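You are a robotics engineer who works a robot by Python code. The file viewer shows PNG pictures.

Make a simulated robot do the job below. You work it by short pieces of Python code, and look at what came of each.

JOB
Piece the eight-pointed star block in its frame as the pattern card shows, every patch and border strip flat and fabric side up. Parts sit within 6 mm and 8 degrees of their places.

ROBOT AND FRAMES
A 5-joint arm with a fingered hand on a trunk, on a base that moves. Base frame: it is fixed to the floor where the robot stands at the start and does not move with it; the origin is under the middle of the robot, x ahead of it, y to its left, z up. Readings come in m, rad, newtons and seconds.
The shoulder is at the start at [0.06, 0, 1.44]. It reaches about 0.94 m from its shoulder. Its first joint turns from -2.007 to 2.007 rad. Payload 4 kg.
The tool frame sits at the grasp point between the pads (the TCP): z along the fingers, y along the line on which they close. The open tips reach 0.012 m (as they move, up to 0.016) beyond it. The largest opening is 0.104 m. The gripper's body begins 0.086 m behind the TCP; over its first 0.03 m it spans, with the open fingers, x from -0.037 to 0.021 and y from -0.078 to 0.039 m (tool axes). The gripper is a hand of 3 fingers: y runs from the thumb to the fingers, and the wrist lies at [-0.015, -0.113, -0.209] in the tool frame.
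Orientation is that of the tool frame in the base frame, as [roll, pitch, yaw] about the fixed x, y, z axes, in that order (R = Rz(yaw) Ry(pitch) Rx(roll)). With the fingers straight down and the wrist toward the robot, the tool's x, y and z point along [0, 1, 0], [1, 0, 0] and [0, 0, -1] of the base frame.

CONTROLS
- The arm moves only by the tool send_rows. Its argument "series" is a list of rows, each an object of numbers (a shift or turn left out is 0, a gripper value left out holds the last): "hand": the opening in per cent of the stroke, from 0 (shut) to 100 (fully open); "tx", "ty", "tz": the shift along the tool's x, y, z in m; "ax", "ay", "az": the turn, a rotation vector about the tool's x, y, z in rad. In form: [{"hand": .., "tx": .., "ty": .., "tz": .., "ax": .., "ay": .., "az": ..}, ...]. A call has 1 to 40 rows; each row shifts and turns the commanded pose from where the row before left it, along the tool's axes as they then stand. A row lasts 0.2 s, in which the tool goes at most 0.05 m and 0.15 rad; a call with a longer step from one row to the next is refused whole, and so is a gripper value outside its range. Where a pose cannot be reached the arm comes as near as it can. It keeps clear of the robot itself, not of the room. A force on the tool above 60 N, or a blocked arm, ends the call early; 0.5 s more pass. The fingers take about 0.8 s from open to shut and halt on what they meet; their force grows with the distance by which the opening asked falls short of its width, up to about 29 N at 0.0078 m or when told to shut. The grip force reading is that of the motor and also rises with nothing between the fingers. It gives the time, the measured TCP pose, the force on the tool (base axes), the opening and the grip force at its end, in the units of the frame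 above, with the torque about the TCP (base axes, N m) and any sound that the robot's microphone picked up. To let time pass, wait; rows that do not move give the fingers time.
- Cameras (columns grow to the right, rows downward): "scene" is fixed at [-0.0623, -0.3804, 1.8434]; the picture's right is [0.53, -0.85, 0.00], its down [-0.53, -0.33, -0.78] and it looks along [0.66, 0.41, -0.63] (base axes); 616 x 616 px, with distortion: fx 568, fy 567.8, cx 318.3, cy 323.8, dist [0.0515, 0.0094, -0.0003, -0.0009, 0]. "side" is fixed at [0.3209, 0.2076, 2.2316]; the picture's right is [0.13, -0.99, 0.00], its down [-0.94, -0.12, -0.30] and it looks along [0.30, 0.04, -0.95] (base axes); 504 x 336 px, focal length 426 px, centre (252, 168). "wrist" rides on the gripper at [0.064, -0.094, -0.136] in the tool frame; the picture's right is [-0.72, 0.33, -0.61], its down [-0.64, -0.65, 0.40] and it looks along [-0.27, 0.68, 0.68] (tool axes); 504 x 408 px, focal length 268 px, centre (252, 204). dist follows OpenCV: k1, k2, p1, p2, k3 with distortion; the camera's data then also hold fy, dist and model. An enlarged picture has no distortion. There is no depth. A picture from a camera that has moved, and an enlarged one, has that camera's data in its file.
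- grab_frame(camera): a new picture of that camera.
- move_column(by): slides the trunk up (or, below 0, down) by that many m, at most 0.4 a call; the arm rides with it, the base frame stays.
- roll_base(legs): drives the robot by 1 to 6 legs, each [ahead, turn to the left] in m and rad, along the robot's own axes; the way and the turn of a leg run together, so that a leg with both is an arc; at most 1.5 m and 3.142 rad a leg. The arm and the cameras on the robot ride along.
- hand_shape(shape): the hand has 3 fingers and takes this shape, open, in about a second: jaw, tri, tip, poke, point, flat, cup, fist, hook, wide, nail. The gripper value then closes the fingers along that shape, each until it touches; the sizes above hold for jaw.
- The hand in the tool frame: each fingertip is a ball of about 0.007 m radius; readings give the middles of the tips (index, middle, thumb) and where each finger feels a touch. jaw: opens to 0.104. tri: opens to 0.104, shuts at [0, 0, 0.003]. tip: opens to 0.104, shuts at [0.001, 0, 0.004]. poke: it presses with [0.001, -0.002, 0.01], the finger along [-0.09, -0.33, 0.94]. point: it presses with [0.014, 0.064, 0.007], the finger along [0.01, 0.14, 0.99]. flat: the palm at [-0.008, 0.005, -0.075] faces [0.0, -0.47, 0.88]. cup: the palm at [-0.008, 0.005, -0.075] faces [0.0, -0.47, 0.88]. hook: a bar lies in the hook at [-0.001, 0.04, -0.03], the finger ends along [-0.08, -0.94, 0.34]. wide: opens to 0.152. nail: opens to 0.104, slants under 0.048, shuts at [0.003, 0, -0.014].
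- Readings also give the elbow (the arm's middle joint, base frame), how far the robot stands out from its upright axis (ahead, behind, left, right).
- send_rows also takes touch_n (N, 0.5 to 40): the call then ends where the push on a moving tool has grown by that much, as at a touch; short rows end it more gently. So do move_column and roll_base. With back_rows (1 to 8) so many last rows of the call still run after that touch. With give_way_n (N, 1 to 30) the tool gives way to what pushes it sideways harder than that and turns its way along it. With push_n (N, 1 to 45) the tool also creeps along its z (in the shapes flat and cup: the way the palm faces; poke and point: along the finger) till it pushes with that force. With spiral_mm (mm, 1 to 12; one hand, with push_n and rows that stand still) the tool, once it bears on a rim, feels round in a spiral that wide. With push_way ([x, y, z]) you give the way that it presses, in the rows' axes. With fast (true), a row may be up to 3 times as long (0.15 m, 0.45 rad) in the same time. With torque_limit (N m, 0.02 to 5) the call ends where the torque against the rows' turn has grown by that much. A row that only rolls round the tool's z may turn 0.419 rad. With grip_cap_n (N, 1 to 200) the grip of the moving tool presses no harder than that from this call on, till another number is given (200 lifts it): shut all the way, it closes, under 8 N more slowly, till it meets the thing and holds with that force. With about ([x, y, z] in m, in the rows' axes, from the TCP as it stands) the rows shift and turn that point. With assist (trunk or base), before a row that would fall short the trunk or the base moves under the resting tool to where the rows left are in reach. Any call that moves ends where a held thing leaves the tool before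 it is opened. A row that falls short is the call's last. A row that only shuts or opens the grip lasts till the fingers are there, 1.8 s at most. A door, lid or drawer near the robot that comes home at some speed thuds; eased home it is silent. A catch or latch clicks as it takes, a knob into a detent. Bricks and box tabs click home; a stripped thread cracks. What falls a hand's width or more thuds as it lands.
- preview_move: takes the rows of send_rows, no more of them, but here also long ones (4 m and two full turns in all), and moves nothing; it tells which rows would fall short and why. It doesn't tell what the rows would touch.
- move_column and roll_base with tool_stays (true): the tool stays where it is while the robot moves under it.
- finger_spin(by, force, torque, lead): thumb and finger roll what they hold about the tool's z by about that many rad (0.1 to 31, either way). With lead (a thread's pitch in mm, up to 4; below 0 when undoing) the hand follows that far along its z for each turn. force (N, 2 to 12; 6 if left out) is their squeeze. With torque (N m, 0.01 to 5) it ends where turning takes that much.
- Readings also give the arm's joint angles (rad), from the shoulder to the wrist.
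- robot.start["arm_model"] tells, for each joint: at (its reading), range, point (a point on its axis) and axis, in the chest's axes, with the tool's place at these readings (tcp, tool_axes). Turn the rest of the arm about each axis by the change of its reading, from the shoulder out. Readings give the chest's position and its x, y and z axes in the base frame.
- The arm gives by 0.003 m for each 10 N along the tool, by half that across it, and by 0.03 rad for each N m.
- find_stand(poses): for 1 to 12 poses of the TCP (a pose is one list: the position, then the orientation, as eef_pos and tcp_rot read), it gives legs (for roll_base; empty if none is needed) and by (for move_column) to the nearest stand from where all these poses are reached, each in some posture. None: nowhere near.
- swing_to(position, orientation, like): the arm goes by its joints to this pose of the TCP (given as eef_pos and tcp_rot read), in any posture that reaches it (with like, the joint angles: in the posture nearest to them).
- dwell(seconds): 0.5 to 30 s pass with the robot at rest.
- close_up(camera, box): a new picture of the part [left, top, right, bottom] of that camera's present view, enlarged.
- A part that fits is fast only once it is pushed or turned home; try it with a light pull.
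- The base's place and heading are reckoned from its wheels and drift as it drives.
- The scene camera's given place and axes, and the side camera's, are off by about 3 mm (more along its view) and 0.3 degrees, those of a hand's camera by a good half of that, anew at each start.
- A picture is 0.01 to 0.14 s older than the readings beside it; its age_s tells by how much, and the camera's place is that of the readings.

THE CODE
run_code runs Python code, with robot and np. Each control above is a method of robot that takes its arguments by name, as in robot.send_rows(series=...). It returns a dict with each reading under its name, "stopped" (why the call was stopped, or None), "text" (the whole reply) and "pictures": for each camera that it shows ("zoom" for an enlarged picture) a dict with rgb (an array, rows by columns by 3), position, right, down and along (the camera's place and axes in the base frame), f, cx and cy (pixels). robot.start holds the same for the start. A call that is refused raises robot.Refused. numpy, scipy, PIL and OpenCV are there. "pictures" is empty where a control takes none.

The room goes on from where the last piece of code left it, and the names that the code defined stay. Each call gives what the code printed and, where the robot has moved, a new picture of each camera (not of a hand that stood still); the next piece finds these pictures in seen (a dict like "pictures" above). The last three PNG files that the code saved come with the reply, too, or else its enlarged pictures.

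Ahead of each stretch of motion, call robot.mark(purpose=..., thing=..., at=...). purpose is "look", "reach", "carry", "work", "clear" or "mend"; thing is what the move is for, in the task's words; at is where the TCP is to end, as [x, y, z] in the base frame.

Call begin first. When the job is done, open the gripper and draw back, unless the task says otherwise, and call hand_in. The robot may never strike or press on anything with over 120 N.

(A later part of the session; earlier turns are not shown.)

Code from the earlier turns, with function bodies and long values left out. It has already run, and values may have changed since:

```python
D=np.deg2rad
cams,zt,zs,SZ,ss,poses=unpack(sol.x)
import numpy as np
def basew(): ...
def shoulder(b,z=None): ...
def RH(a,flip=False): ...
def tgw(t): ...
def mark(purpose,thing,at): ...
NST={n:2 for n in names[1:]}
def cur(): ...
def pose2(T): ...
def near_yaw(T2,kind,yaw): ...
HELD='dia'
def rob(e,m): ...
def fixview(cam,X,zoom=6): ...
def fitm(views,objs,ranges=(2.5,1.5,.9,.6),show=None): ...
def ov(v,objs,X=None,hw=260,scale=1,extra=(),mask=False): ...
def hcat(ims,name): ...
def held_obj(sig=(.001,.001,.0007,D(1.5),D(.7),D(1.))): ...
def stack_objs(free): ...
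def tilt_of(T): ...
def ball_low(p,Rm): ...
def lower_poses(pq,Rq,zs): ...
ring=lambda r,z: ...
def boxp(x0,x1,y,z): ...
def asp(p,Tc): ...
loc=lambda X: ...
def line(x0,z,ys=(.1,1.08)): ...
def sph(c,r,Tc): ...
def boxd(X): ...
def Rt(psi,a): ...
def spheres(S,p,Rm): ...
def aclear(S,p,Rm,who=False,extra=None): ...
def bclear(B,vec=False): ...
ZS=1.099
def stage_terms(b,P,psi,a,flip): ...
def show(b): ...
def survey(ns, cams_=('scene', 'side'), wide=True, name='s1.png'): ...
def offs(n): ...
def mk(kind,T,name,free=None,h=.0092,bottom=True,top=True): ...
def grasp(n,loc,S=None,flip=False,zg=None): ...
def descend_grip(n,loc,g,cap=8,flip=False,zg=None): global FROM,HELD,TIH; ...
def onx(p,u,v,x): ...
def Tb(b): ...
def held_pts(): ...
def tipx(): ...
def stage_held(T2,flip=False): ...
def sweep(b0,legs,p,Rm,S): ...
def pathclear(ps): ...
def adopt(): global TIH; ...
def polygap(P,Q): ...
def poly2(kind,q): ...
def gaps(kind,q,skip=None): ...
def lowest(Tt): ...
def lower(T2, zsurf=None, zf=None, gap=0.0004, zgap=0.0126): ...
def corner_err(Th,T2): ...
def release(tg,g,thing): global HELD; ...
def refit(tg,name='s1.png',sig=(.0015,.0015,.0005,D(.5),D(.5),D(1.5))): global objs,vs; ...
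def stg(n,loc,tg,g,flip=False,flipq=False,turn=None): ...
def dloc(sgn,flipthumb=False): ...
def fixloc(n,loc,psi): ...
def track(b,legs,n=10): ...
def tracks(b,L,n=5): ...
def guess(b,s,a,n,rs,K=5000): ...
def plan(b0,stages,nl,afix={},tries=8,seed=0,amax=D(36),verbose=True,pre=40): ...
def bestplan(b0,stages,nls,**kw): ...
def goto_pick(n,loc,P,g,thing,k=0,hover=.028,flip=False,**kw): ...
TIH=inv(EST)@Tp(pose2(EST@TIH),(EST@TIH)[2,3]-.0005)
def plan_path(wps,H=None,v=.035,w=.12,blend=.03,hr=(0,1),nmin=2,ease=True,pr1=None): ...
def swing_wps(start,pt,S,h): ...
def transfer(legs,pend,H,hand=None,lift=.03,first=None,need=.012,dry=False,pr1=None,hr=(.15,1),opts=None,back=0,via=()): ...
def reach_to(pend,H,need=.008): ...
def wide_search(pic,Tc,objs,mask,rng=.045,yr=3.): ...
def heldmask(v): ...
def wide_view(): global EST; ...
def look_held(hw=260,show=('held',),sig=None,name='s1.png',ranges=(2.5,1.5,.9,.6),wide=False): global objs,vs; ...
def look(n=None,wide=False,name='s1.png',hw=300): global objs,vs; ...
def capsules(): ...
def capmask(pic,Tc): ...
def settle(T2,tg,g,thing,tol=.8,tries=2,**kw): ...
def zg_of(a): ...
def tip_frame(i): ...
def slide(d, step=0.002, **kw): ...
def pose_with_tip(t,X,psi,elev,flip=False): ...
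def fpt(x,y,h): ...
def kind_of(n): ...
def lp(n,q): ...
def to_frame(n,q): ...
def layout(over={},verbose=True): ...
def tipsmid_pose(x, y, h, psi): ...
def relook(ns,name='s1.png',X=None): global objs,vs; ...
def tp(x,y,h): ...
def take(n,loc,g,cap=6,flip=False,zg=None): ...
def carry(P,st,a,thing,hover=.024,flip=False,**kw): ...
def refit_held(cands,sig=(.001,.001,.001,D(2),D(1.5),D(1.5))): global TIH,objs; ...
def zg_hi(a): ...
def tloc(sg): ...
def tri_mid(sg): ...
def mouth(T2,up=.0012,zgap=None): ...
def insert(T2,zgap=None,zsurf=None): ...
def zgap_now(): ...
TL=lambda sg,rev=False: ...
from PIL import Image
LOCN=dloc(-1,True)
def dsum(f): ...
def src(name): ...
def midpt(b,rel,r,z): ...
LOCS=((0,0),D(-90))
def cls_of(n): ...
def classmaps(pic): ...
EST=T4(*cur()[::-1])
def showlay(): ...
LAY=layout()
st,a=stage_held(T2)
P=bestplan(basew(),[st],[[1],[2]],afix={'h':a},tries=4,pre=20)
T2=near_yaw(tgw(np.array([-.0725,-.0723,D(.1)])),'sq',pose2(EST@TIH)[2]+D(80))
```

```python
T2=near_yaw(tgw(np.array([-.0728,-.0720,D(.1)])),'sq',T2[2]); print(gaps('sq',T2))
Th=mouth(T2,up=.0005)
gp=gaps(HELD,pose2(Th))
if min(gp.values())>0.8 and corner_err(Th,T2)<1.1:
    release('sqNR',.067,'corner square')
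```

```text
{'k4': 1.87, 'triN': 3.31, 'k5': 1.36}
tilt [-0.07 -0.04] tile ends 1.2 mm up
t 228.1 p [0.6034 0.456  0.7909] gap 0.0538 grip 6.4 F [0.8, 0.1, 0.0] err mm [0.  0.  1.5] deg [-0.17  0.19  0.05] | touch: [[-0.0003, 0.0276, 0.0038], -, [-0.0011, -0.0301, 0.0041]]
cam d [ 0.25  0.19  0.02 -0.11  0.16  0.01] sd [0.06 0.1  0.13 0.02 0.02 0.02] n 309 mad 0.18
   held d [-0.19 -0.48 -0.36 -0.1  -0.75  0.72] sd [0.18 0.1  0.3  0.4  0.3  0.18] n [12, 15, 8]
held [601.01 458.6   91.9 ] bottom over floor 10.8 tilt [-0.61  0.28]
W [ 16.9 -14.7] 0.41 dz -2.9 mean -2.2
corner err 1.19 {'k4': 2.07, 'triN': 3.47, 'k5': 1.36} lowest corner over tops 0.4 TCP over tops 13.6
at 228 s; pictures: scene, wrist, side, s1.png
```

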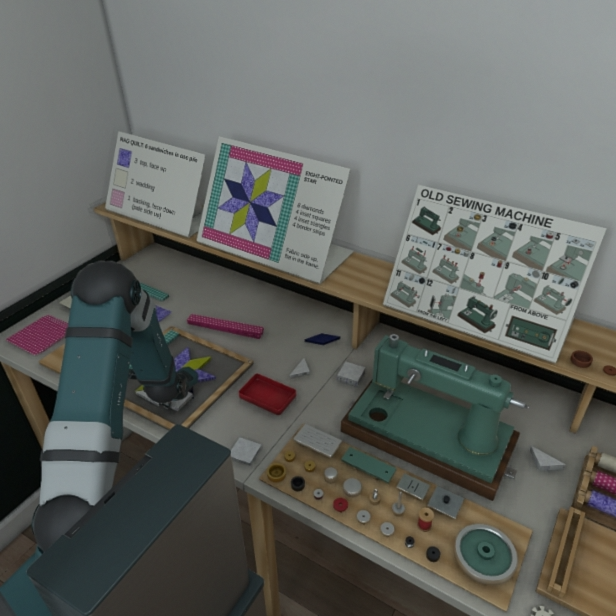

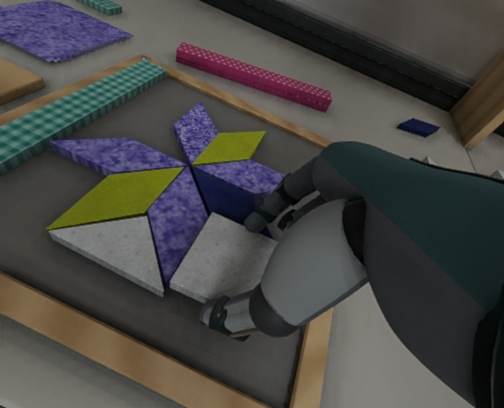

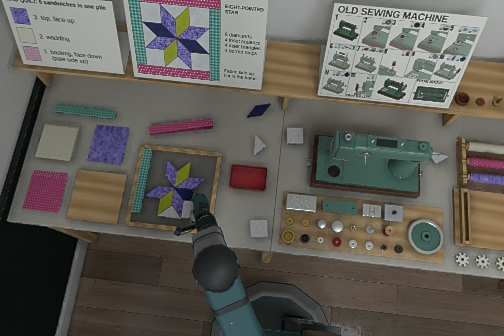

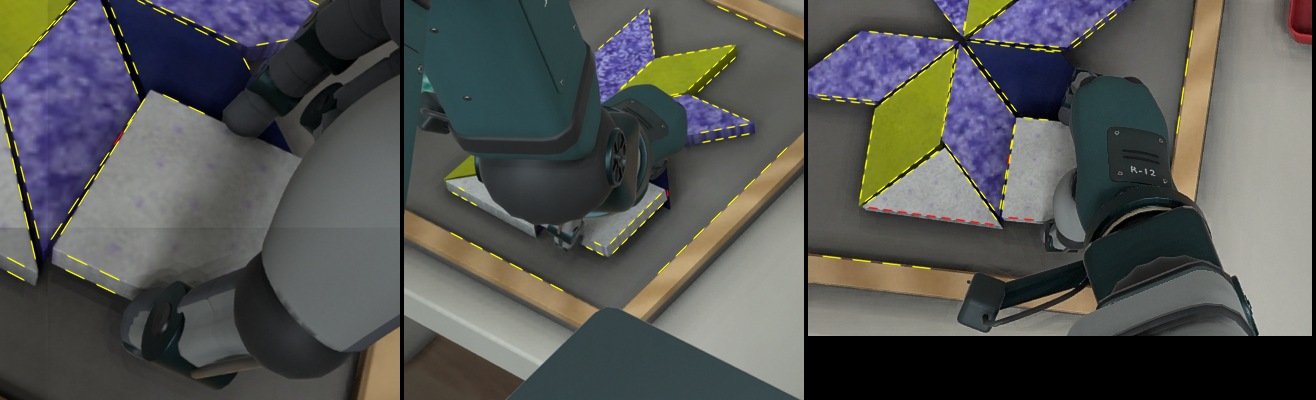

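```python
release('sqNR',.067,'corner square')
```

```text
t 229.3 p [0.6038 0.4558 0.7909] gap 0.0683 grip 0.0 F [0.0, 0.3, 0.9] err mm [ 0.6 -0.1  1.6] deg [-0.04  0.    0.03]
tips [0.0, 0.0416, 0.0039] [-0.0003, -0.0415, 0.0033]
cam d [ 0.09 -0.06  0.15  0.   -0.02  0.  ] sd [0.06 0.09 0.12 0.02 0.02 0.02] n 320 mad 0.18
   sqNR d [-0.05 -0.93 -0.34  0.23 -0.23 -0.28] sd [0.14 0.09 0.24 0.29 0.2  0.15] n [14, 18, 8]
W [ 17.  -14.7] 0.41 dz -2.9 mean -2.2
sqNR off [-0.81 -1.06  0.55] z -0.3 tilt [-0.23 -0.23] {'k4': 3.14, 'triN': 4.08, 'k5': 1.58}
at 229 s; pictures: scene, wrist, side, s1.png
```

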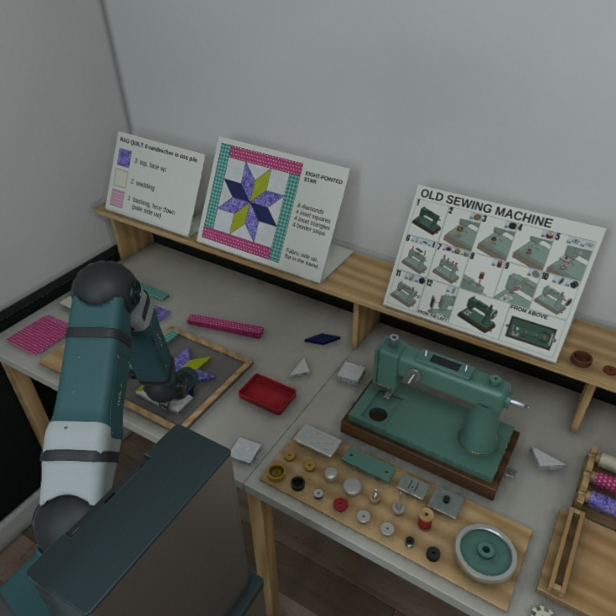

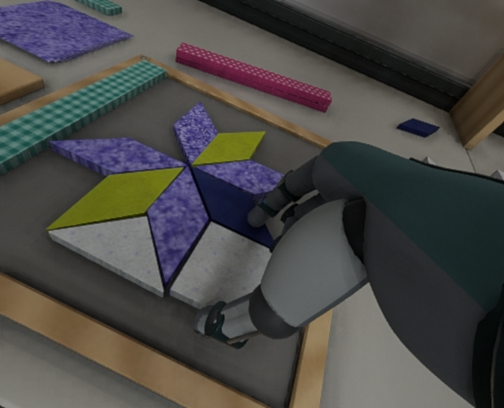

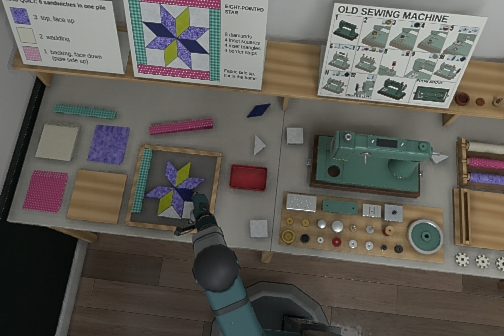

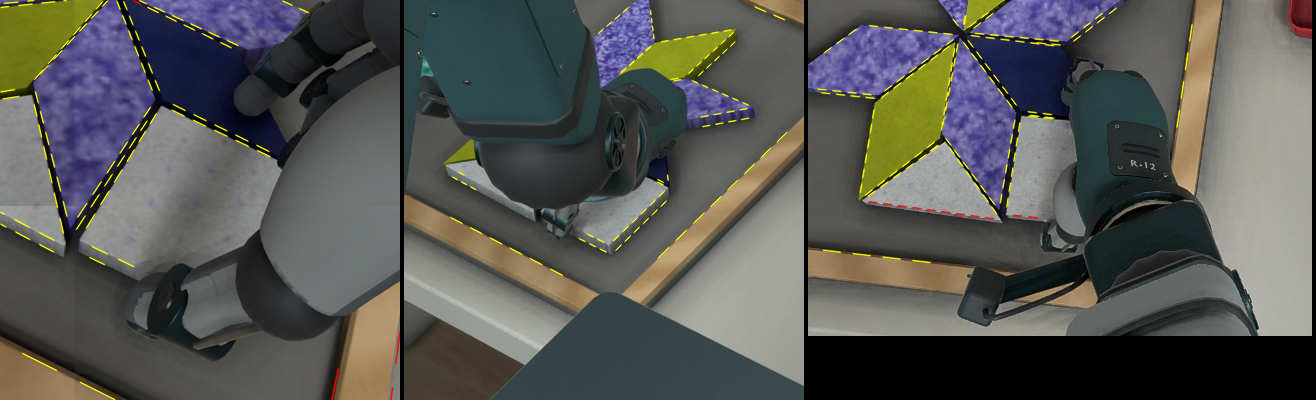

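```python
survey(['sq1'])
lb=stg('n',LOCN,'k1','n2',turn=D(-60))
P=bestplan(basew(),lb,[[2,2],[3,2]],amax=D(38),tries=6,pre=30)
b1=P['B'][0][0]; pg,Rg,ag=grasp('n',LOCN,shoulder(b1,ZS),False)
try: transfer(P['legs'][0],np.r_[pg[:2],max(pg[2]+.028,.806)],RH(ag,False),lift=.035,dry=True)
except Exception as e: print(e)
```

```text
sq1 d [-0.23  0.15  0.    0.    0.    0.14] sd [0.05 0.05 0.   0.   0.   0.14] n [21, 24]
sq1 [0.5702 0.2177] 9.53
[2, 2] cost 2.90 a {'n2': -29} [(-0.31, 1), (0.14, -78)] -> (0.24 -0.11 h14) al28 r0.66 | [(-0.07, 94), (0.96, -48)] -> (0.30 0.77 h60) al-31 r0.29
[3, 2] cost 2.89 a {'n2': -29} [(-0.25, -1), (-0.0, -66), (0.09, -6)] -> (0.25 -0.11 h19) al28 r0.66 | [(-0.07, 89), (0.98, -47)] -> (0.30 0.77 h61) al-31 r0.29
transfer (0, 0) (0.124, 5, 'wall') (0.018, 1, 'shelf') rows 22 legs [(-0.246, -0.7), (-0.001, -65.6), (0.091, -5.9)]
at 229 s; pictures: s1.png
```

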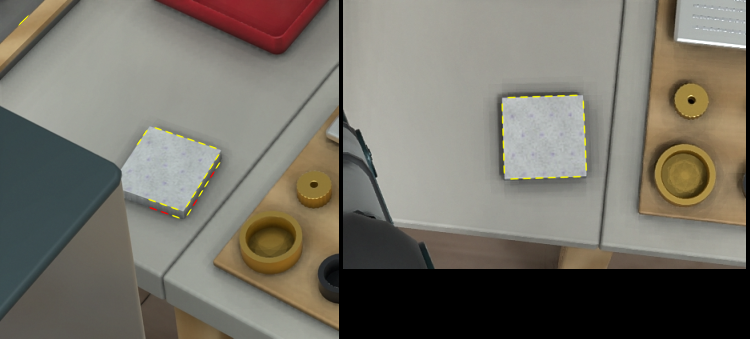

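```python
P=bestplan(basew(),lb,[[2,2]],amax=D(38),tries=6,pre=30)
goto_pick('n',LOCN,P,.055,'navy diamond',opts=[(.03,0),(.05,.01)],need=.025,hover=.034)
look('n',wide=True)
```

```text
[2, 2] cost 2.90 a {'n2': -29} [(-0.31, 1), (0.14, -78)] -> (0.24 -0.11 h14) al28 r0.66 | [(-0.07, 94), (0.96, -48)] -> (0.30 0.77 h60) al-31 r0.29
transfer (0.03, 0) (0.171, 5, 'wall') (0.041, 2, 'shelf') rows 23 legs [(-0.311, 0.9), (0.139, -78.1)]
t 234.4 p [-0.0371  0.9077  0.8079] gap 0.0543 grip 0.0 F [0.8, 0.7, 0.3] err mm [2.7 2.  1.9] deg [-0.05 -0.19  0.15]
t 239.8 p [0.9808 0.2759 0.8069] gap 0.0543 grip 0.3 F [0.2, -0.8, -1.0]
base [ 0.2442 -0.1067] 15.8
reach (0.018, 1, 'shelf')
t 240.8 p [1.0104 0.2772 0.8047] gap 0.0543 grip 0.1 F [0.6, -0.5, 0.2] err mm [-1.8  0.4 -1.3] deg [-0.19  0.14  0.26]
wide [  2.2 -15. ] 0.6 score 24 of 116 pts
cam d [-0.01  2.09 -0.18  0.    0.04 -0.85] sd [0.56 0.69 0.54 0.11 0.11 0.26] n 35 mad 0.26
cam d [-0.04  0.4   0.05 -0.02  0.01 -0.18] sd [0.46 0.57 0.42 0.09 0.09 0.21] n 35 mad 0.21
   n d [0.14 0.18 0.   0.   0.   0.13] sd [0.38 0.41 0.   0.   0.   0.23] n [33]
W [ 18.1 -19. ] -0.18 dz -0.8 mean -2.1
base [ 0.2443 -0.1133] 15.2 clear [0.096 0.84  0.869 0.229]
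at 241 s; pictures: scene, wrist, side, s1.png
```

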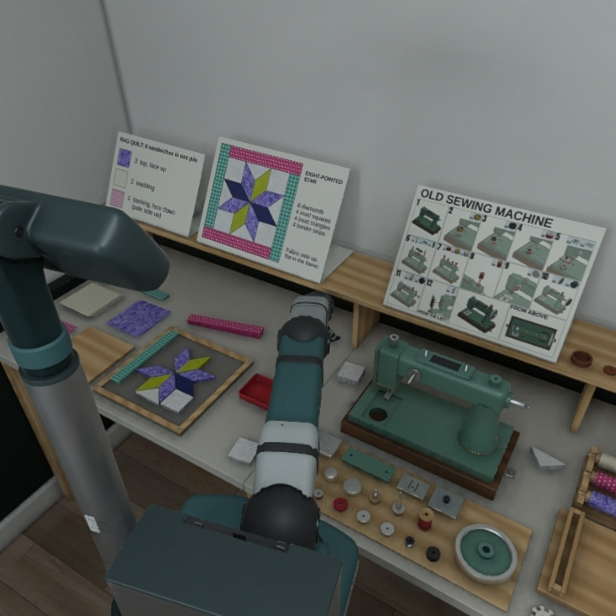

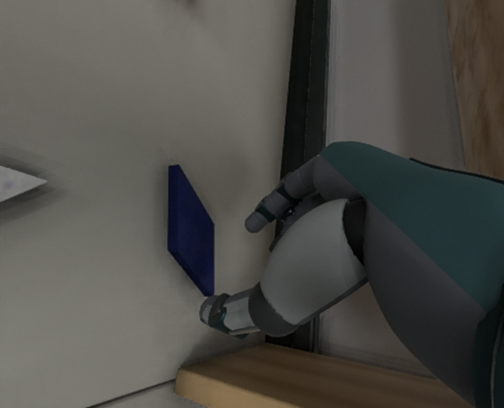

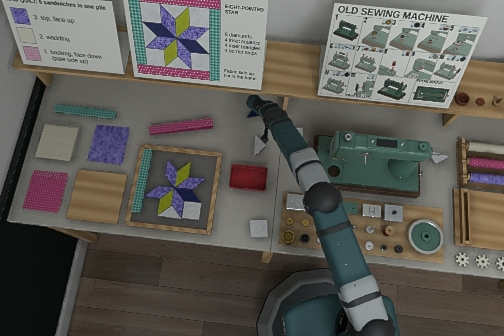

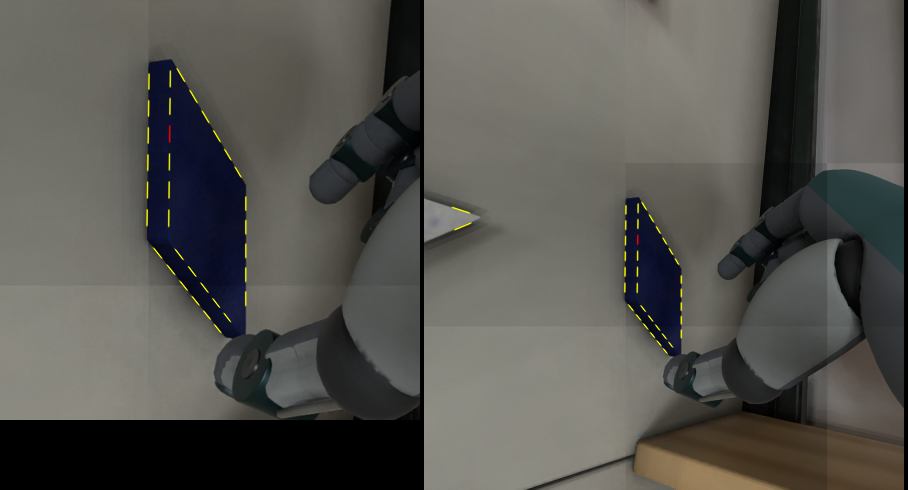

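```python
dsum(zg_of); dsum(descend_grip)
ag=grasp('n',LOCN)[2]; print(np.degrees(ag))
lb=stg('n',LOCN,'k1','n2',turn=D(-60))
Pk=bestplan(basew(),lb[1:],[[2],[3]],afix={'n2':ag},tries=6,pre=30)
```

```text
2: 0.006 np .cos|self a call1 * 0.0066 + TH - return_value

22: grasp n, loc flip, zg ('flip', 'zg') call4 unpack_sequence3 =>pg, Rg =>a print 'a %.1f' deg a call1 % ballclear pg, Rg g world_objs call0 call4 aclear Sw call0 pg, Rg True call4 call3 cur call0 unpack_sequence2 =>p0, _ 
23: np .r_ pg None 2 binary_slice min p0 2 binary_subscr pg 2 binary_subscr 0.014 + call2 build_tuple2 binary_subscr =>via 
24: move via, pg build_list2 RH a, flip call2 0.012 0.004 (0, 0.5) 3 ('v', 'blend', 'hr', 'nmin') call6 
25: grip 0 cap ('grip_cap_n',) call2 =>r KIND n binary_subscr =>HELD n =>FROM inv EST call1 Tp poses n binary_subscr ZT TH NST n binary_subscr * + call2 @ =>TIH NST n copy2 copy2 binary_subscr 1 -= swap3 swap2 => KNOWN .discard|self n call1 r return_value
-28.969648458283412
[2] cost 1.80 a {'n2': -29} [(-0.07, 94), (0.97, -48)] -> (0.30 0.77 h60) al-31 r0.29
[3] cost 1.79 a {'n2': -29} [(-0.09, 6), (0.0, 75), (0.93, -30)] -> (0.30 0.77 h66) al-31 r0.30
at 241 s; pictures: none, as the robot has not moved
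```

```python
Th=take('n',LOCN,.055)
print(TIH[:3,3],NST,EST[2,3]-(EST@TIH)[2,3])
```

```text
a -29.0 [[(7.0, 'n'), (113.5, 't1'), (149.1, 'pk')], [(7.6, 'n'), (80.5, 't1'), (85.5, 'sq2')]] (0.034, 1, 'shelf')
t 242.5 p [1.0147 0.2789 0.7707] gap 0.0543 grip 0.0 F [0.1, 0.3, 0.2] err mm [2.4 1.9 0. ] deg [-0.11 -0.03  0.05]
t 244.6 p [1.0131 0.2785 0.7708] gap 0.0368 grip 6.3 F [0.6, 0.5, 0.3] err mm [0.4 1.3 0.1] deg [ 0.09  0.07 -0.13] | touch: [[0.0, 0.0188, 0.003], -, [-0.0002, -0.0219, 0.0028]]
tips [0.0006, 0.0234, 0.0044] [0.0004, -0.0278, 0.0028]
cam d [ 0.63  0.05  0.03  0.01  0.01 -0.11] sd [0.52 0.54 0.55 0.1  0.09 0.22] n 17 mad 0.20
   held d [-1.    0.22 -0.05 -0.54  0.53 -0.75] sd [0.5  0.37 0.34 0.34 0.5  0.48] n [12, 9, 3]
held [1013.64  274.88  -52.02] bottom over floor -8.0 tilt [-0.2   0.72]
W [ 18.3 -20.5] -0.08 dz -1.7 mean -2.1
[ 0.0003 -0.0017  0.0032] {'sq1': 1, 'sq2': 2, 'p1': 0, 'p2': 0, 'g': 0, 'n': 0, 't1': 1, 't2': 2, 'pk': 2, 'tl': 1, 'tmp': 0} 0.002902177756613278
at 245 s; pictures: scene, wrist, side, s1.png
```

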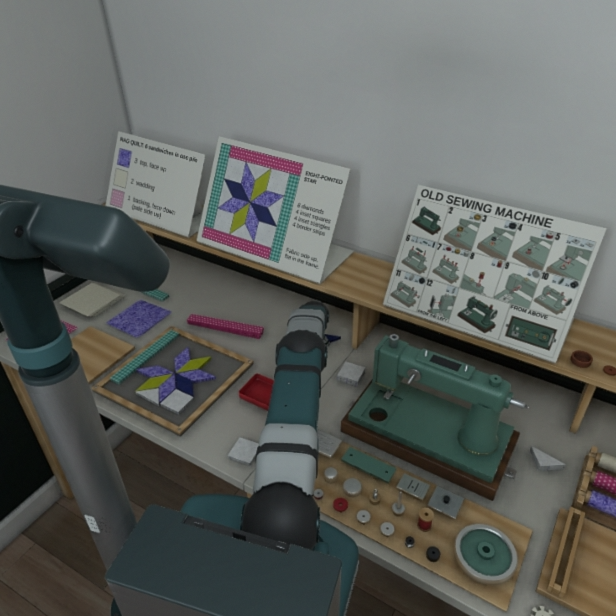

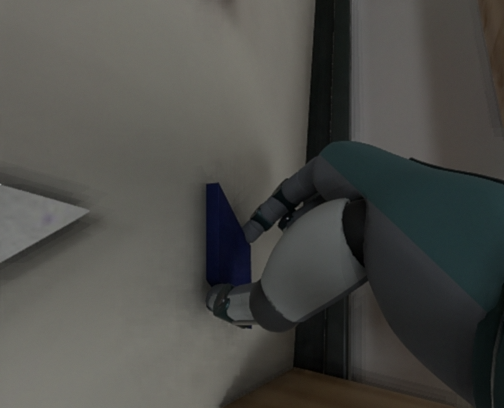

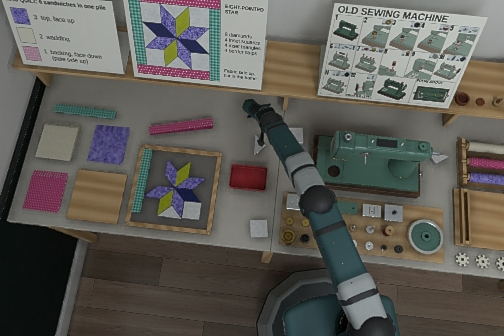

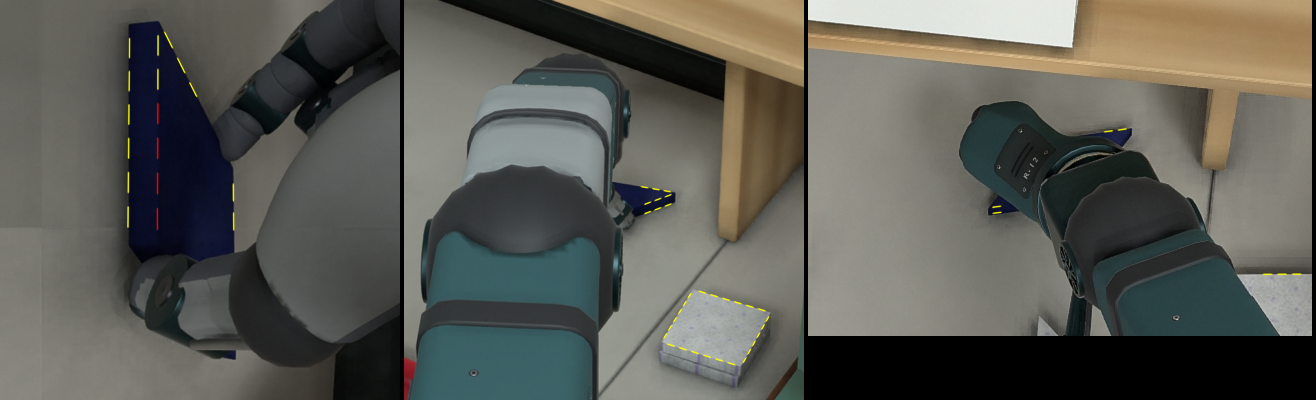

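```python
LAY=layout(); showlay()
T2=near_yaw(tgw(LAY['k1']),'dia',pose2(EST@TIH)[2]+D(-60)); print('T2',T2, np.degrees(T2[2]-pose2(EST@TIH)[2]), gaps('dia',T2))
st,a=stage_held(T2); print(st,np.degrees(a))
P=bestplan(basew(),[st],[[2]],afix={'h':a},tries=6,pre=30)
legs=[tuple(l) for l in P['legs'][0]]
b1=track(basew(),legs[:1])[-1]; print(b1, bclear(P['B'][0][0],True).ravel())
for rel in [15,10,5,0]:
    try:
        print(rel,end=' '); transfer(legs[:1],midpt(b1,D(rel),.44,.865),RH(a,False),lift=.045,dry=True,opts=[(0,0)])
    except Exception as e: pass
```

```text
tightest [(('stN', 'triN'), -0.7), (('stN', 'rim'), -0.61), (('stN', 'rim'), -0.2), (('stN', 'triN'), 0.2), (('stF', 'rim'), 0.52), (('stR', 'rim'), 0.56), (('stR', 'rim'), 0.68)]
{'k1': ([21.5, 51.5], 67.4), 'sqFL': ([73.1, 71.7], 0.1), 'sqNL': ([-73.7, 72.3], 0.4), 'sqFR': ([74.0, -73.5], 0.4), 'triF': ([89.2, -0.9], 180.2), 'triL': ([-0.9, 87.9], 270.1), 'triR': ([-0.1, -89.3], 90.0), 'stF': ([119.5, -15.9], 90.1), 'stN': ([-120.6, 15.7], 269.9), 'stR': ([-15.5, -119.5], -0.0)}
T2 [ 0.6934  0.5844 -1.9464] -59.50721306227395 {'k4': 2.46, 'k0': 2.58, 'k2': 1.57, 'stL': 2.29, 'k7': 4.11, 'k5': 2.68}
(array([0.695 , 0.5857, 0.7808]), np.float64(0.030166435352246612), 'h', False) -28.968976088919405
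[2] cost 1.79 a {'h': -29} [(-0.07, 94), (0.97, -47)] -> (0.29 0.77 h61) al-31 r0.30
[ 0.2142 -0.1719  1.899 ] [0.3225 0.0648 0.045  0.058  0.1105 0.4395]
15 transfer (0, 0) (0.027, 2, 'shelf') (0.066, 16, 'parts2') rows 11 legs [(-0.073, 93.5)]
10 transfer (0, 0) (0.027, 2, 'shelf') (0.065, 19, 'parts2') rows 11 legs [(-0.073, 93.5)]
5 transfer (0, 0) (0.021, 16, 'bed') (0.043, 16, 'bed') rows 11 legs [(-0.073, 93.5)]
0 transfer None (-0.002, 16, 'head') (0.035, 16, 'bed') rows 12 legs [(-0.073, 93.5)]
at 245 s; pictures: none, as the robot has not moved
```

```python
mark('carry','navy diamond',st[0])
transfer(legs[:1],midpt(b1,D(9),.44,.865),RH(a,False),lift=.045,opts=[(0,0)],need=.02)
P=bestplan(basew(),[st],[[1],[2]],afix={'h':a},tries=6,pre=30)
print(bclear(P['B'][0][0],True).ravel())
for dz in [.035,.042,.05]:
    try: transfer(P['legs'][0],st[0]+[0,0,.024],RH(a,False),first=[cur()[0]+[0,0,.0005]],dry=True,opts=[(0,dz)])
    except Exception as e: print(e)
Image.fromarray(np.zeros((8,8,3),np.uint8)).save('s.png')
```

```text
transfer (0, 0) (0.027, 2, 'shelf') (0.063, 16, 'bed') rows 11 legs [(-0.073, 93.5)]
t 247.3 p [0.7025 0.0819 0.8637] gap 0.0352 grip 6.6 F [0.3, -0.6, -0.7] err mm [-1.2 -0.2 -1.3] deg [0.12 0.04 0.08] | touch: [[-0.0006, 0.0205, 0.0045], -, [-0.0003, -0.0219, 0.0028]]
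t 251.9 p [-0.0034  0.2806  0.8643] gap 0.0345 grip 6.3 F [0.4, -0.2, -0.9] | touch: [[-0.0001, 0.0202, 0.0046], -, [-0.0008, -0.0223, 0.0028]]
base [ 0.2149 -0.1709] 107.7
[1] no plan
[2] cost 1.36 a {'h': -29} [(0.26, -10), (0.72, -37)] -> (0.29 0.77 h60) al-31 r0.30
[0.3188 0.0649 0.045  0.0599 0.1106 0.4394]
transfer (0, 0.035) (0.017, 23, 'parts') (0.017, 17, 'parts') rows 20 legs [(0.257, -10.3), (0.717, -37.0)]
transfer (0, 0.042) (0.024, 23, 'parts') (0.024, 17, 'parts') rows 20 legs [(0.257, -10.3), (0.717, -37.0)]
transfer (0, 0.05) (0.032, 23, 'parts') (0.032, 17, 'parts') rows 20 legs [(0.257, -10.3), (0.717, -37.0)]
at 252 s; pictures: scene, wrist, side, s.png
```

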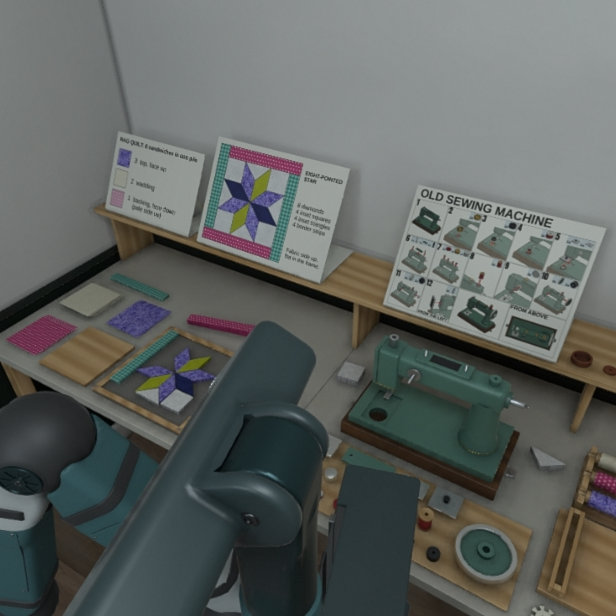

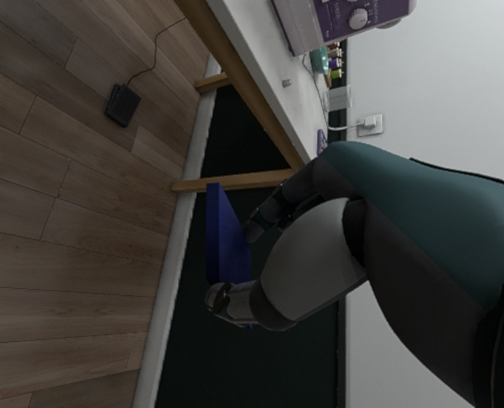

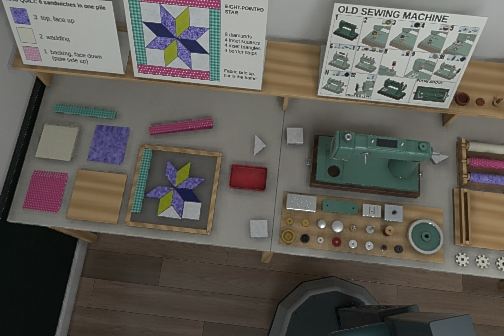

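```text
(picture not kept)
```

```python
Th=carry(P,st,a,'navy diamond',first=[cur()[0]+[0,0,.0005]],opts=[(0,.042)])
```

```text
transfer (0, 0.042) (0.024, 23, 'parts') (0.024, 17, 'parts') rows 20 legs [(0.257, -10.3), (0.717, -37.0)]
t 256.4 p [ 0.6241 -0.0009  0.8449] gap 0.0341 grip 6.0 F [0.2, -1.0, -0.5] err mm [ 0.8  1.8 -1.9] deg [ 0.04  0.16 -0.26] | touch: [[-0.0003, 0.0201, 0.0028], -, [0.0002, -0.0212, 0.0031]]
t 262.1 p [0.6918 0.5628 0.8456] gap 0.0338 grip 6.4 F [0.7, -0.6, 0.2] | touch: [[0.0004, 0.0204, 0.0043], -, [-0.0003, -0.0212, 0.0026]]
base [0.2864 0.75  ] 61.2
wide [-9.8 17.2] 0.4 score 271 of 1072 pts
cam d [ 0.78  0.92 -1.88 -0.24 -0.07 -0.34] sd [0.28 0.19 0.25 0.04 0.05 0.05] n 212 mad 0.27
   pk d [-0.22 -1.08  0.    0.    0.    0.06] sd [0.29 0.23 0.   0.   0.   0.15] n [20]
W [10.2 -3.8] 0.03 dz -2.8 mean -2.3
cam d [-0.1   0.2   0.18  0.01  0.01 -0.01] sd [0.12 0.11 0.15 0.03 0.03 0.03] n 232 mad 0.26
   pk d [-0.22 -0.83  0.    0.    0.   -0.04] sd [0.19 0.14 0.   0.   0.   0.12] n [19, 10, 0]
   held d [0.36 0.5  0.42 0.87 0.74 0.67] sd [0.14 0.15 0.09 0.16 0.27 0.13] n [17, 19, 13]
held [ 680.71  579.29 -110.34] bottom over floor 66.2 tilt [ 1.31 -0.26]
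W [10.  -3.5] 0.03 dz -2.7 mean -2.3
target [ 693.3612  584.3941 -111.5224] tilt needed [ 1.7505 -0.9502] in hand [ 0.0005 -0.0014  0.0025] base [0.2766 0.7674 1.0695] [0.3197 0.0797 0.0487 0.0763]
at 262 s; pictures: scene, wrist, side, s1.png
```

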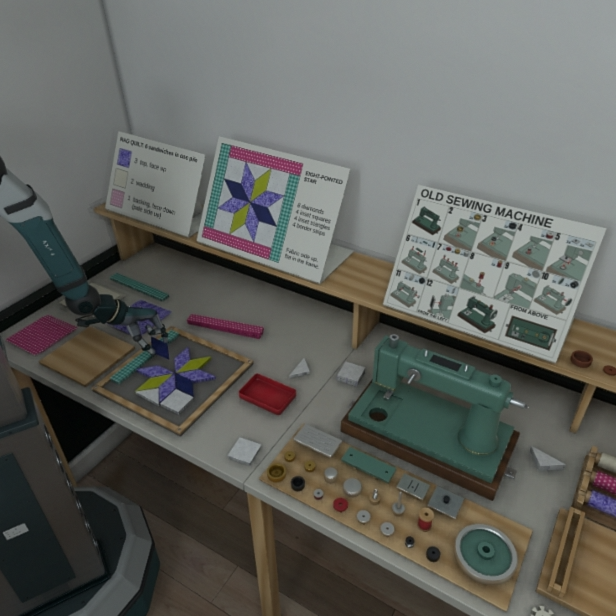

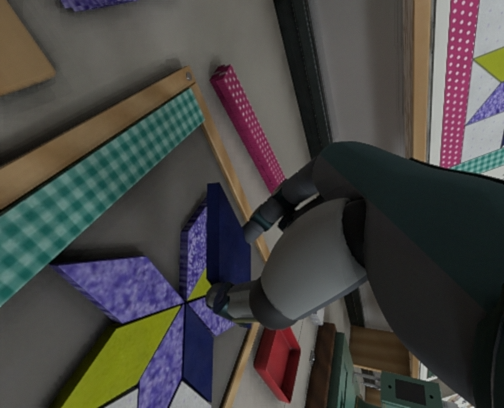

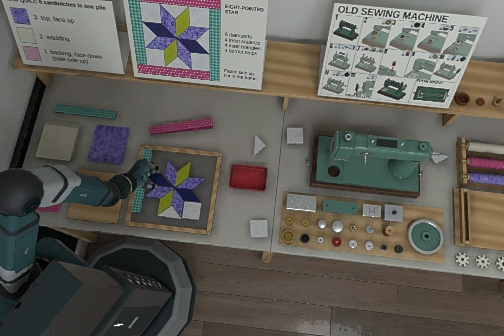

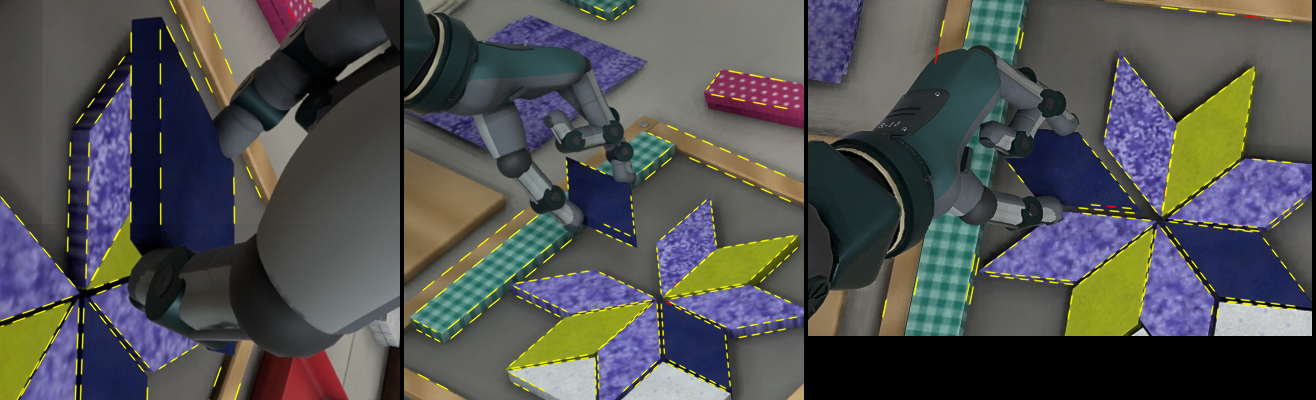

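```python
T2b=T2+np.r_[.0003*EST[:2,1]/np.linalg.norm(EST[:2,1]),0]; print(gaps('dia',T2b))
Th=mouth(T2b,up=.003,zgap=.0165)
```

```text
{'k4': 2.76, 'k0': 2.37, 'k2': 1.87, 'stL': 2.28, 'k7': 4.11, 'k5': 2.48}
tilt [ 1.77 -0.96] tile ends 4.9 mm up
t 263.9 p [0.6954 0.5871 0.7939] gap 0.0338 grip 6.3 F [0.2, 0.6, 0.6] err mm [0.4 2.  0.7] deg [ 0.27 -0.01  0.04] | touch: [[0.0, 0.0209, 0.0037], -, [-0.0001, -0.0211, 0.003]]
cam d [ 0.14 -1.25 -0.46  0.02 -0.05 -0.01] sd [0.11 0.08 0.13 0.02 0.03 0.03] n 174 mad 0.31
   pk d [-0.14 -0.72  0.    0.    0.    0.03] sd [0.24 0.16 0.   0.   0.   0.16] n [14, 12, 0]
   held d [-0.23  0.31  0.16  0.22 -0.14  0.19] sd [0.11 0.13 0.09 0.15 0.25 0.13] n [17, 18, 14]
held [ 693.69  583.75 -111.34] bottom over floor 14.7 tilt [-1.14 -2.05]
W [11.5 -6.3] 0.06 dz -2.8 mean -2.4
corner err 0.74 {'k4': 2.95, 'k0': 1.92, 'k2': 2.05, 'stL': 2.87, 'k7': 3.39, 'k6': 4.41, 'k5': 1.84} lowest corner over tops 2.6 TCP over tops 17.1
at 264 s; pictures: scene, wrist, side, s1.png
```

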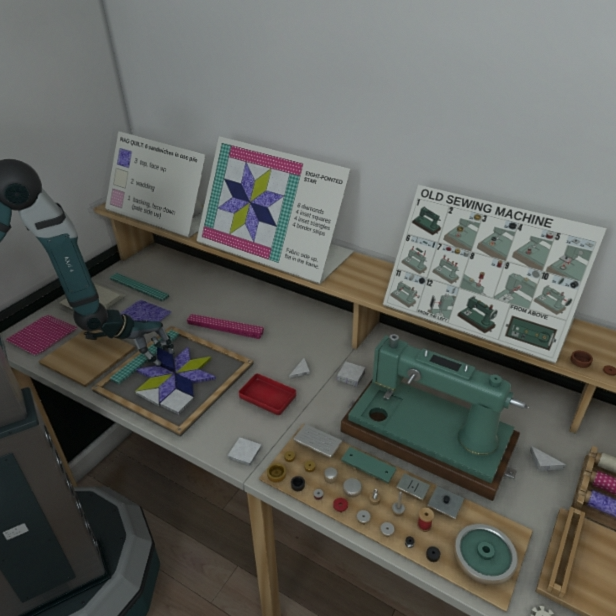

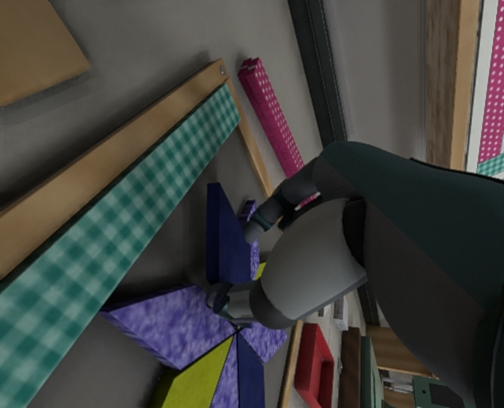

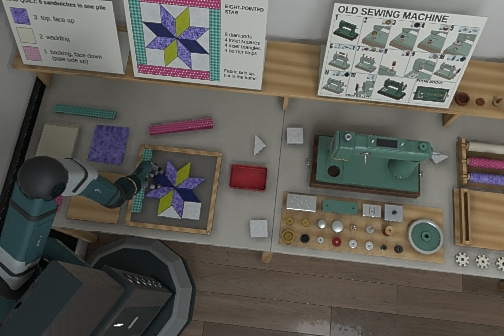

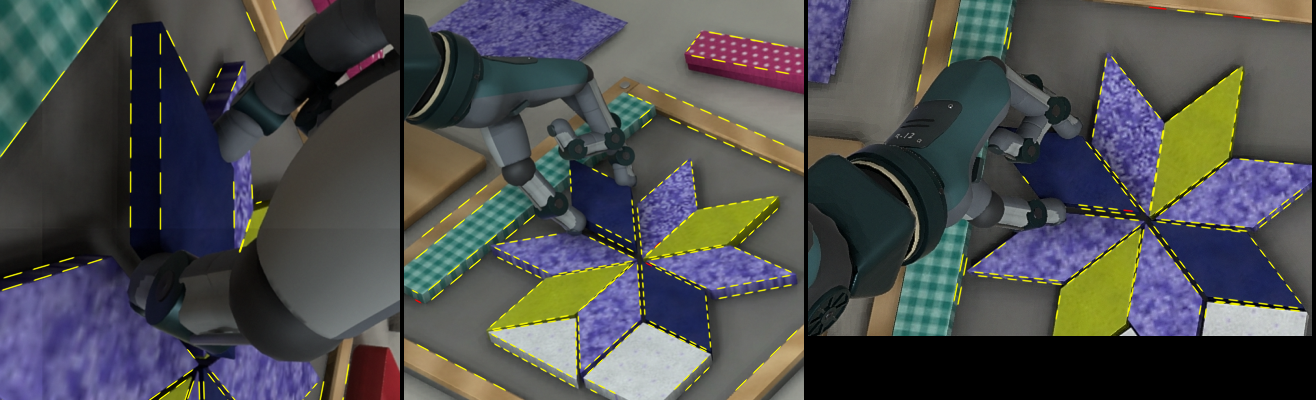

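```python
Th=insert(T2b)
gp=gaps(HELD,pose2(Th))
if min(gp.values())>0.9:
    release('k1',.048,'navy diamond')
```

```text
tilt [ 2.28 -1.22] tile ends 11.2 mm up
t 264.7 p [0.6965 0.5835 0.7897] gap 0.0338 grip 5.9 F [0.4, 0.6, 0.4] err mm [ 1.4 -1.4  0.3] deg [-0.03  0.11  0.27] | touch: [[0.0003, 0.0193, 0.0036], -, [-0.0005, -0.0218, 0.0029]]
cam d [-1.    0.4   0.04 -0.2   0.05  0.15] sd [0.11 0.08 0.14 0.03 0.03 0.03] n 172 mad 0.31
   pk d [-0.1  -0.73  0.    0.    0.    0.03] sd [0.24 0.17 0.   0.   0.   0.17] n [13, 12, 0]
   held d [-0.12 -0.11 -0.01  0.03 -0.12  0.04] sd [0.11 0.13 0.09 0.15 0.25 0.14] n [17, 17, 14]
held [ 692.99  584.43 -111.27] bottom over floor 11.6 tilt [-1.26 -2.11]
W [10.5 -5.3] 0.07 dz -1.6 mean -2.3
corner err 0.89 {'k4': 2.32, 'k0': 2.9, 'k2': 1.42, 'stL': 2.15, 'k7': 4.07, 'k5': 2.76} lowest corner over tops -0.7 TCP over tops 14.0
t 266.6 p [0.6934 0.5855 0.7894] gap 0.0486 grip 0.2 F [-0.3, 0.7, -0.6] err mm [-1.2  0.5 -0.4] deg [0.17 0.05 0.07]
tips [0.0009, 0.0308, 0.0037] [0.0003, -0.0323, 0.0034]
cam d [-0.53  0.62 -0.3   0.01 -0.    0.03] sd [0.11 0.08 0.14 0.03 0.03 0.03] n 172 mad 0.27
   k1 d [0.43 0.72 0.06 0.09 0.26 0.46] sd [0.08 0.1  0.08 0.13 0.2  0.11] n [20, 20, 14]
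   pk d [-0.05 -0.76  0.    0.    0.    0.03] sd [0.24 0.15 0.   0.   0.   0.16] n [14, 12, 0]
W [13.1 -5.8] 0.15 dz -2.3 mean -2.2
k1 off [0.39 1.03 0.62] z 0.1 tilt [ 0.26 -0.09] {'k4': 3.18, 'k0': 2.98, 'k2': 2.01, 'stL': 1.28, 'k7': 4.61, 'k5': 2.56}
at 267 s; pictures: scene, wrist, side, s1.png
```

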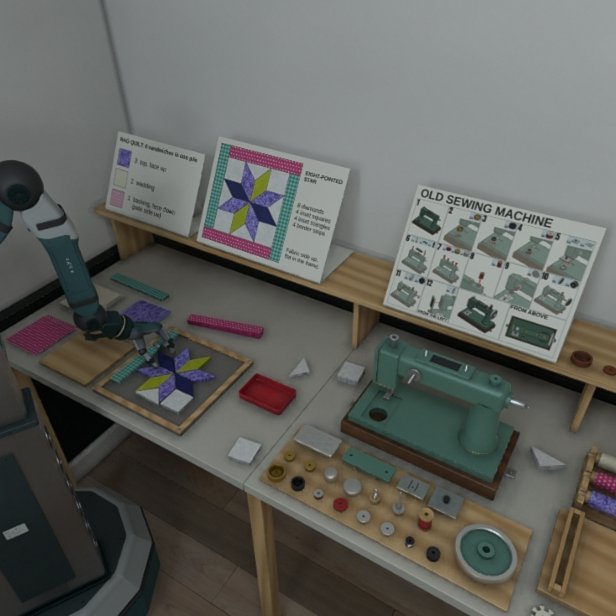

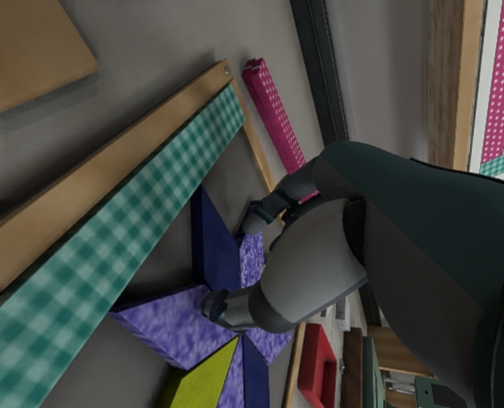

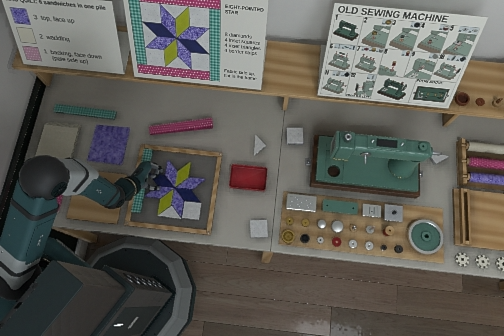

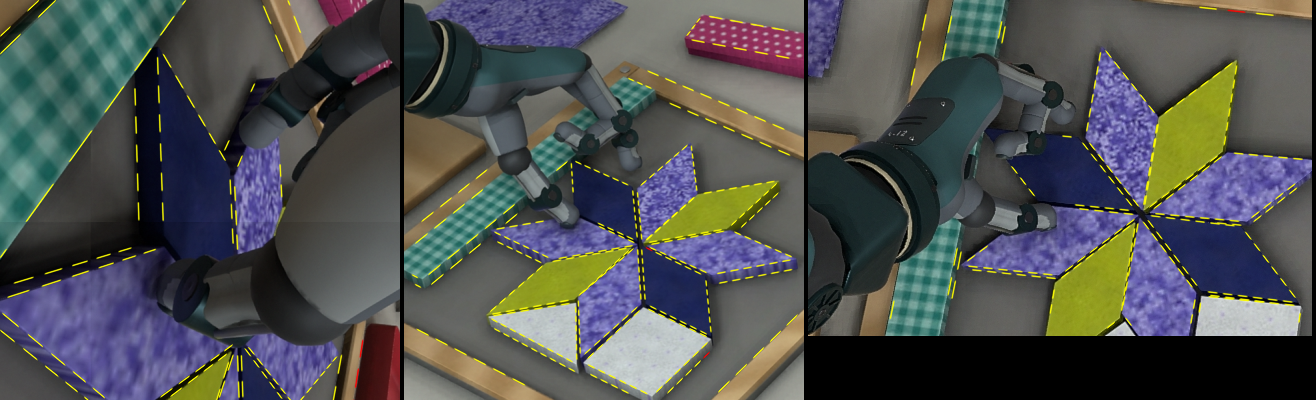

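```python
print(basew(),np.degrees(poses['t1'][2]))
LAY=layout(); showlay(); print(gaps('tri',tgw(LAY['triL'])))
R_={}
for nm,lc in dict(a=TL(1),b=TL(-1,True)).items():
    s_=stg('t1',lc,'triL','t',turn=D(-3)); print(nm,np.degrees(s_[0][1]))
    try: R_[nm]=bestplan(basew(),s_,[[1,1],[2,1],[2,2]],amax=D(37),tries=5,pre=25)
    except ValueError: pass
Image.fromarray(np.zeros((8,8,3),np.uint8)).save('s.png')
```

```text
[0.278  0.7657 1.0716] -86.51831999519129
tightest [(('stN', 'triN'), -0.7), (('stN', 'rim'), -0.61), (('stN', 'rim'), -0.2), (('stN', 'triN'), 0.2), (('stF', 'rim'), 0.51), (('stR', 'rim'), 0.56), (('stR', 'rim'), 0.68)]
{'sqFL': ([73.0, 71.7], 0.3), 'sqNL': ([-73.7, 72.3], 0.4), 'sqFR': ([74.0, -73.5], 0.4), 'triF': ([89.2, -0.9], 180.2), 'triL': ([-1.4, 88.1], 270.3), 'triR': ([-0.1, -89.3], 90.0), 'stF': ([119.5, -15.9], 90.1), 'stN': ([-120.6, 15.7], 269.9), 'stR': ([-15.5, -119.5], -0.0)}
{'k2': 1.72, 'stL': 1.38, 'k1': 1.48}
a -64.01831999519129
[1, 1] cost 0.97 a {'t': 32} [(-0.26, -1)] -> (0.15 0.54 h60) al-28 r0.61 | [(0.24, 13)] -> (0.25 0.76 h73) al-30 r0.29
[2, 1] cost 1.04 a {'t': 31} [(-0.15, 3), (-0.09, 4)] -> (0.17 0.55 h68) al-29 r0.60 | [(0.24, 4)] -> (0.25 0.77 h71) al-31 r0.29
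[2, 2] cost 1.16 a {'t': 31} [(-0.14, 2), (-0.1, 3)] -> (0.17 0.55 h66) al-29 r0.60 | [(0.12, 3), (0.12, 3)] -> (0.25 0.77 h72) al-31 r0.29
b 70.98168000480871
[1, 1] cost 2.14 a {'t': -35} [(-1.04, 49)] -> (0.21 -0.24 h110) al33 r0.66 | [(0.46, 1)] -> (0.04 0.19 h112) al31 r0.59
[2, 1] cost 2.21 a {'t': -31} [(-0.71, 38), (-0.36, 5)] -> (0.23 -0.27 h104) al36 r0.66 | [(0.47, 3)] -> (0.11 0.18 h107) al34 r0.55
[2, 2] cost 2.33 a {'t': -31} [(-0.72, 38), (-0.35, 5)] -> (0.23 -0.27 h104) al36 r0.66 | [(0.15, 4), (0.31, 1)] -> (0.09 0.17 h109) al34 r0.57
at 267 s; pictures: s.png
```

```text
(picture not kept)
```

```python
LOCT=TL(1); P=R_['a']
goto_pick('t1',LOCT,P,.046,'inset triangle',hover=.034)
look('t1',wide=True)
```

```text
transfer (0.05, 0) (0.052, 4, 'shelf') (0.063, 4, 'shelf') rows 14 legs [(-0.256, -1.1)]
t 269.9 p [0.9612 0.5146 0.8062] gap 0.0460 grip 0.0 F [0.4, -0.5, -0.7] err mm [1.1 0.3 0.2] deg [ 0.36  0.2  -0.1 ]
t 271.6 p [0.8344 0.2792 0.8047] gap 0.0460 grip 0.1 F [0.2, -0.6, -0.2]
base [0.1547 0.5392] 60.5
reach (0.121, 3, 'parts2')
t 273.5 p [0.8742 0.256  0.8068] gap 0.0460 grip 0.1 F [-0.3, -0.1, -1.2] err mm [-1.2  0.1  0.8] deg [-0.03  0.13  0.  ]
wide [-6.  -4.6] -1.0 score 24 of 118 pts
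cam d [-1.48 -1.14 -0.31 -0.01  0.02  0.7 ] sd [0.77 0.64 0.66 0.1  0.11 0.2 ] n 29 mad 0.10
cam d [-0.18 -0.2  -0.17 -0.02  0.    0.11] sd [0.65 0.53 0.5  0.08 0.09 0.17] n 28 mad 0.07
   t1 d [ 0.05  0.01  0.    0.    0.   -0.09] sd [0.4  0.38 0.   0.   0.   0.19] n [14]
W [ 6.6 -8.1] -0.06 dz -2.8 mean -2.2
base [0.1505 0.5368] 60.3 clear [0.18  0.338 0.277 0.208]
at 274 s; pictures: scene, wrist, side, s1.png
```

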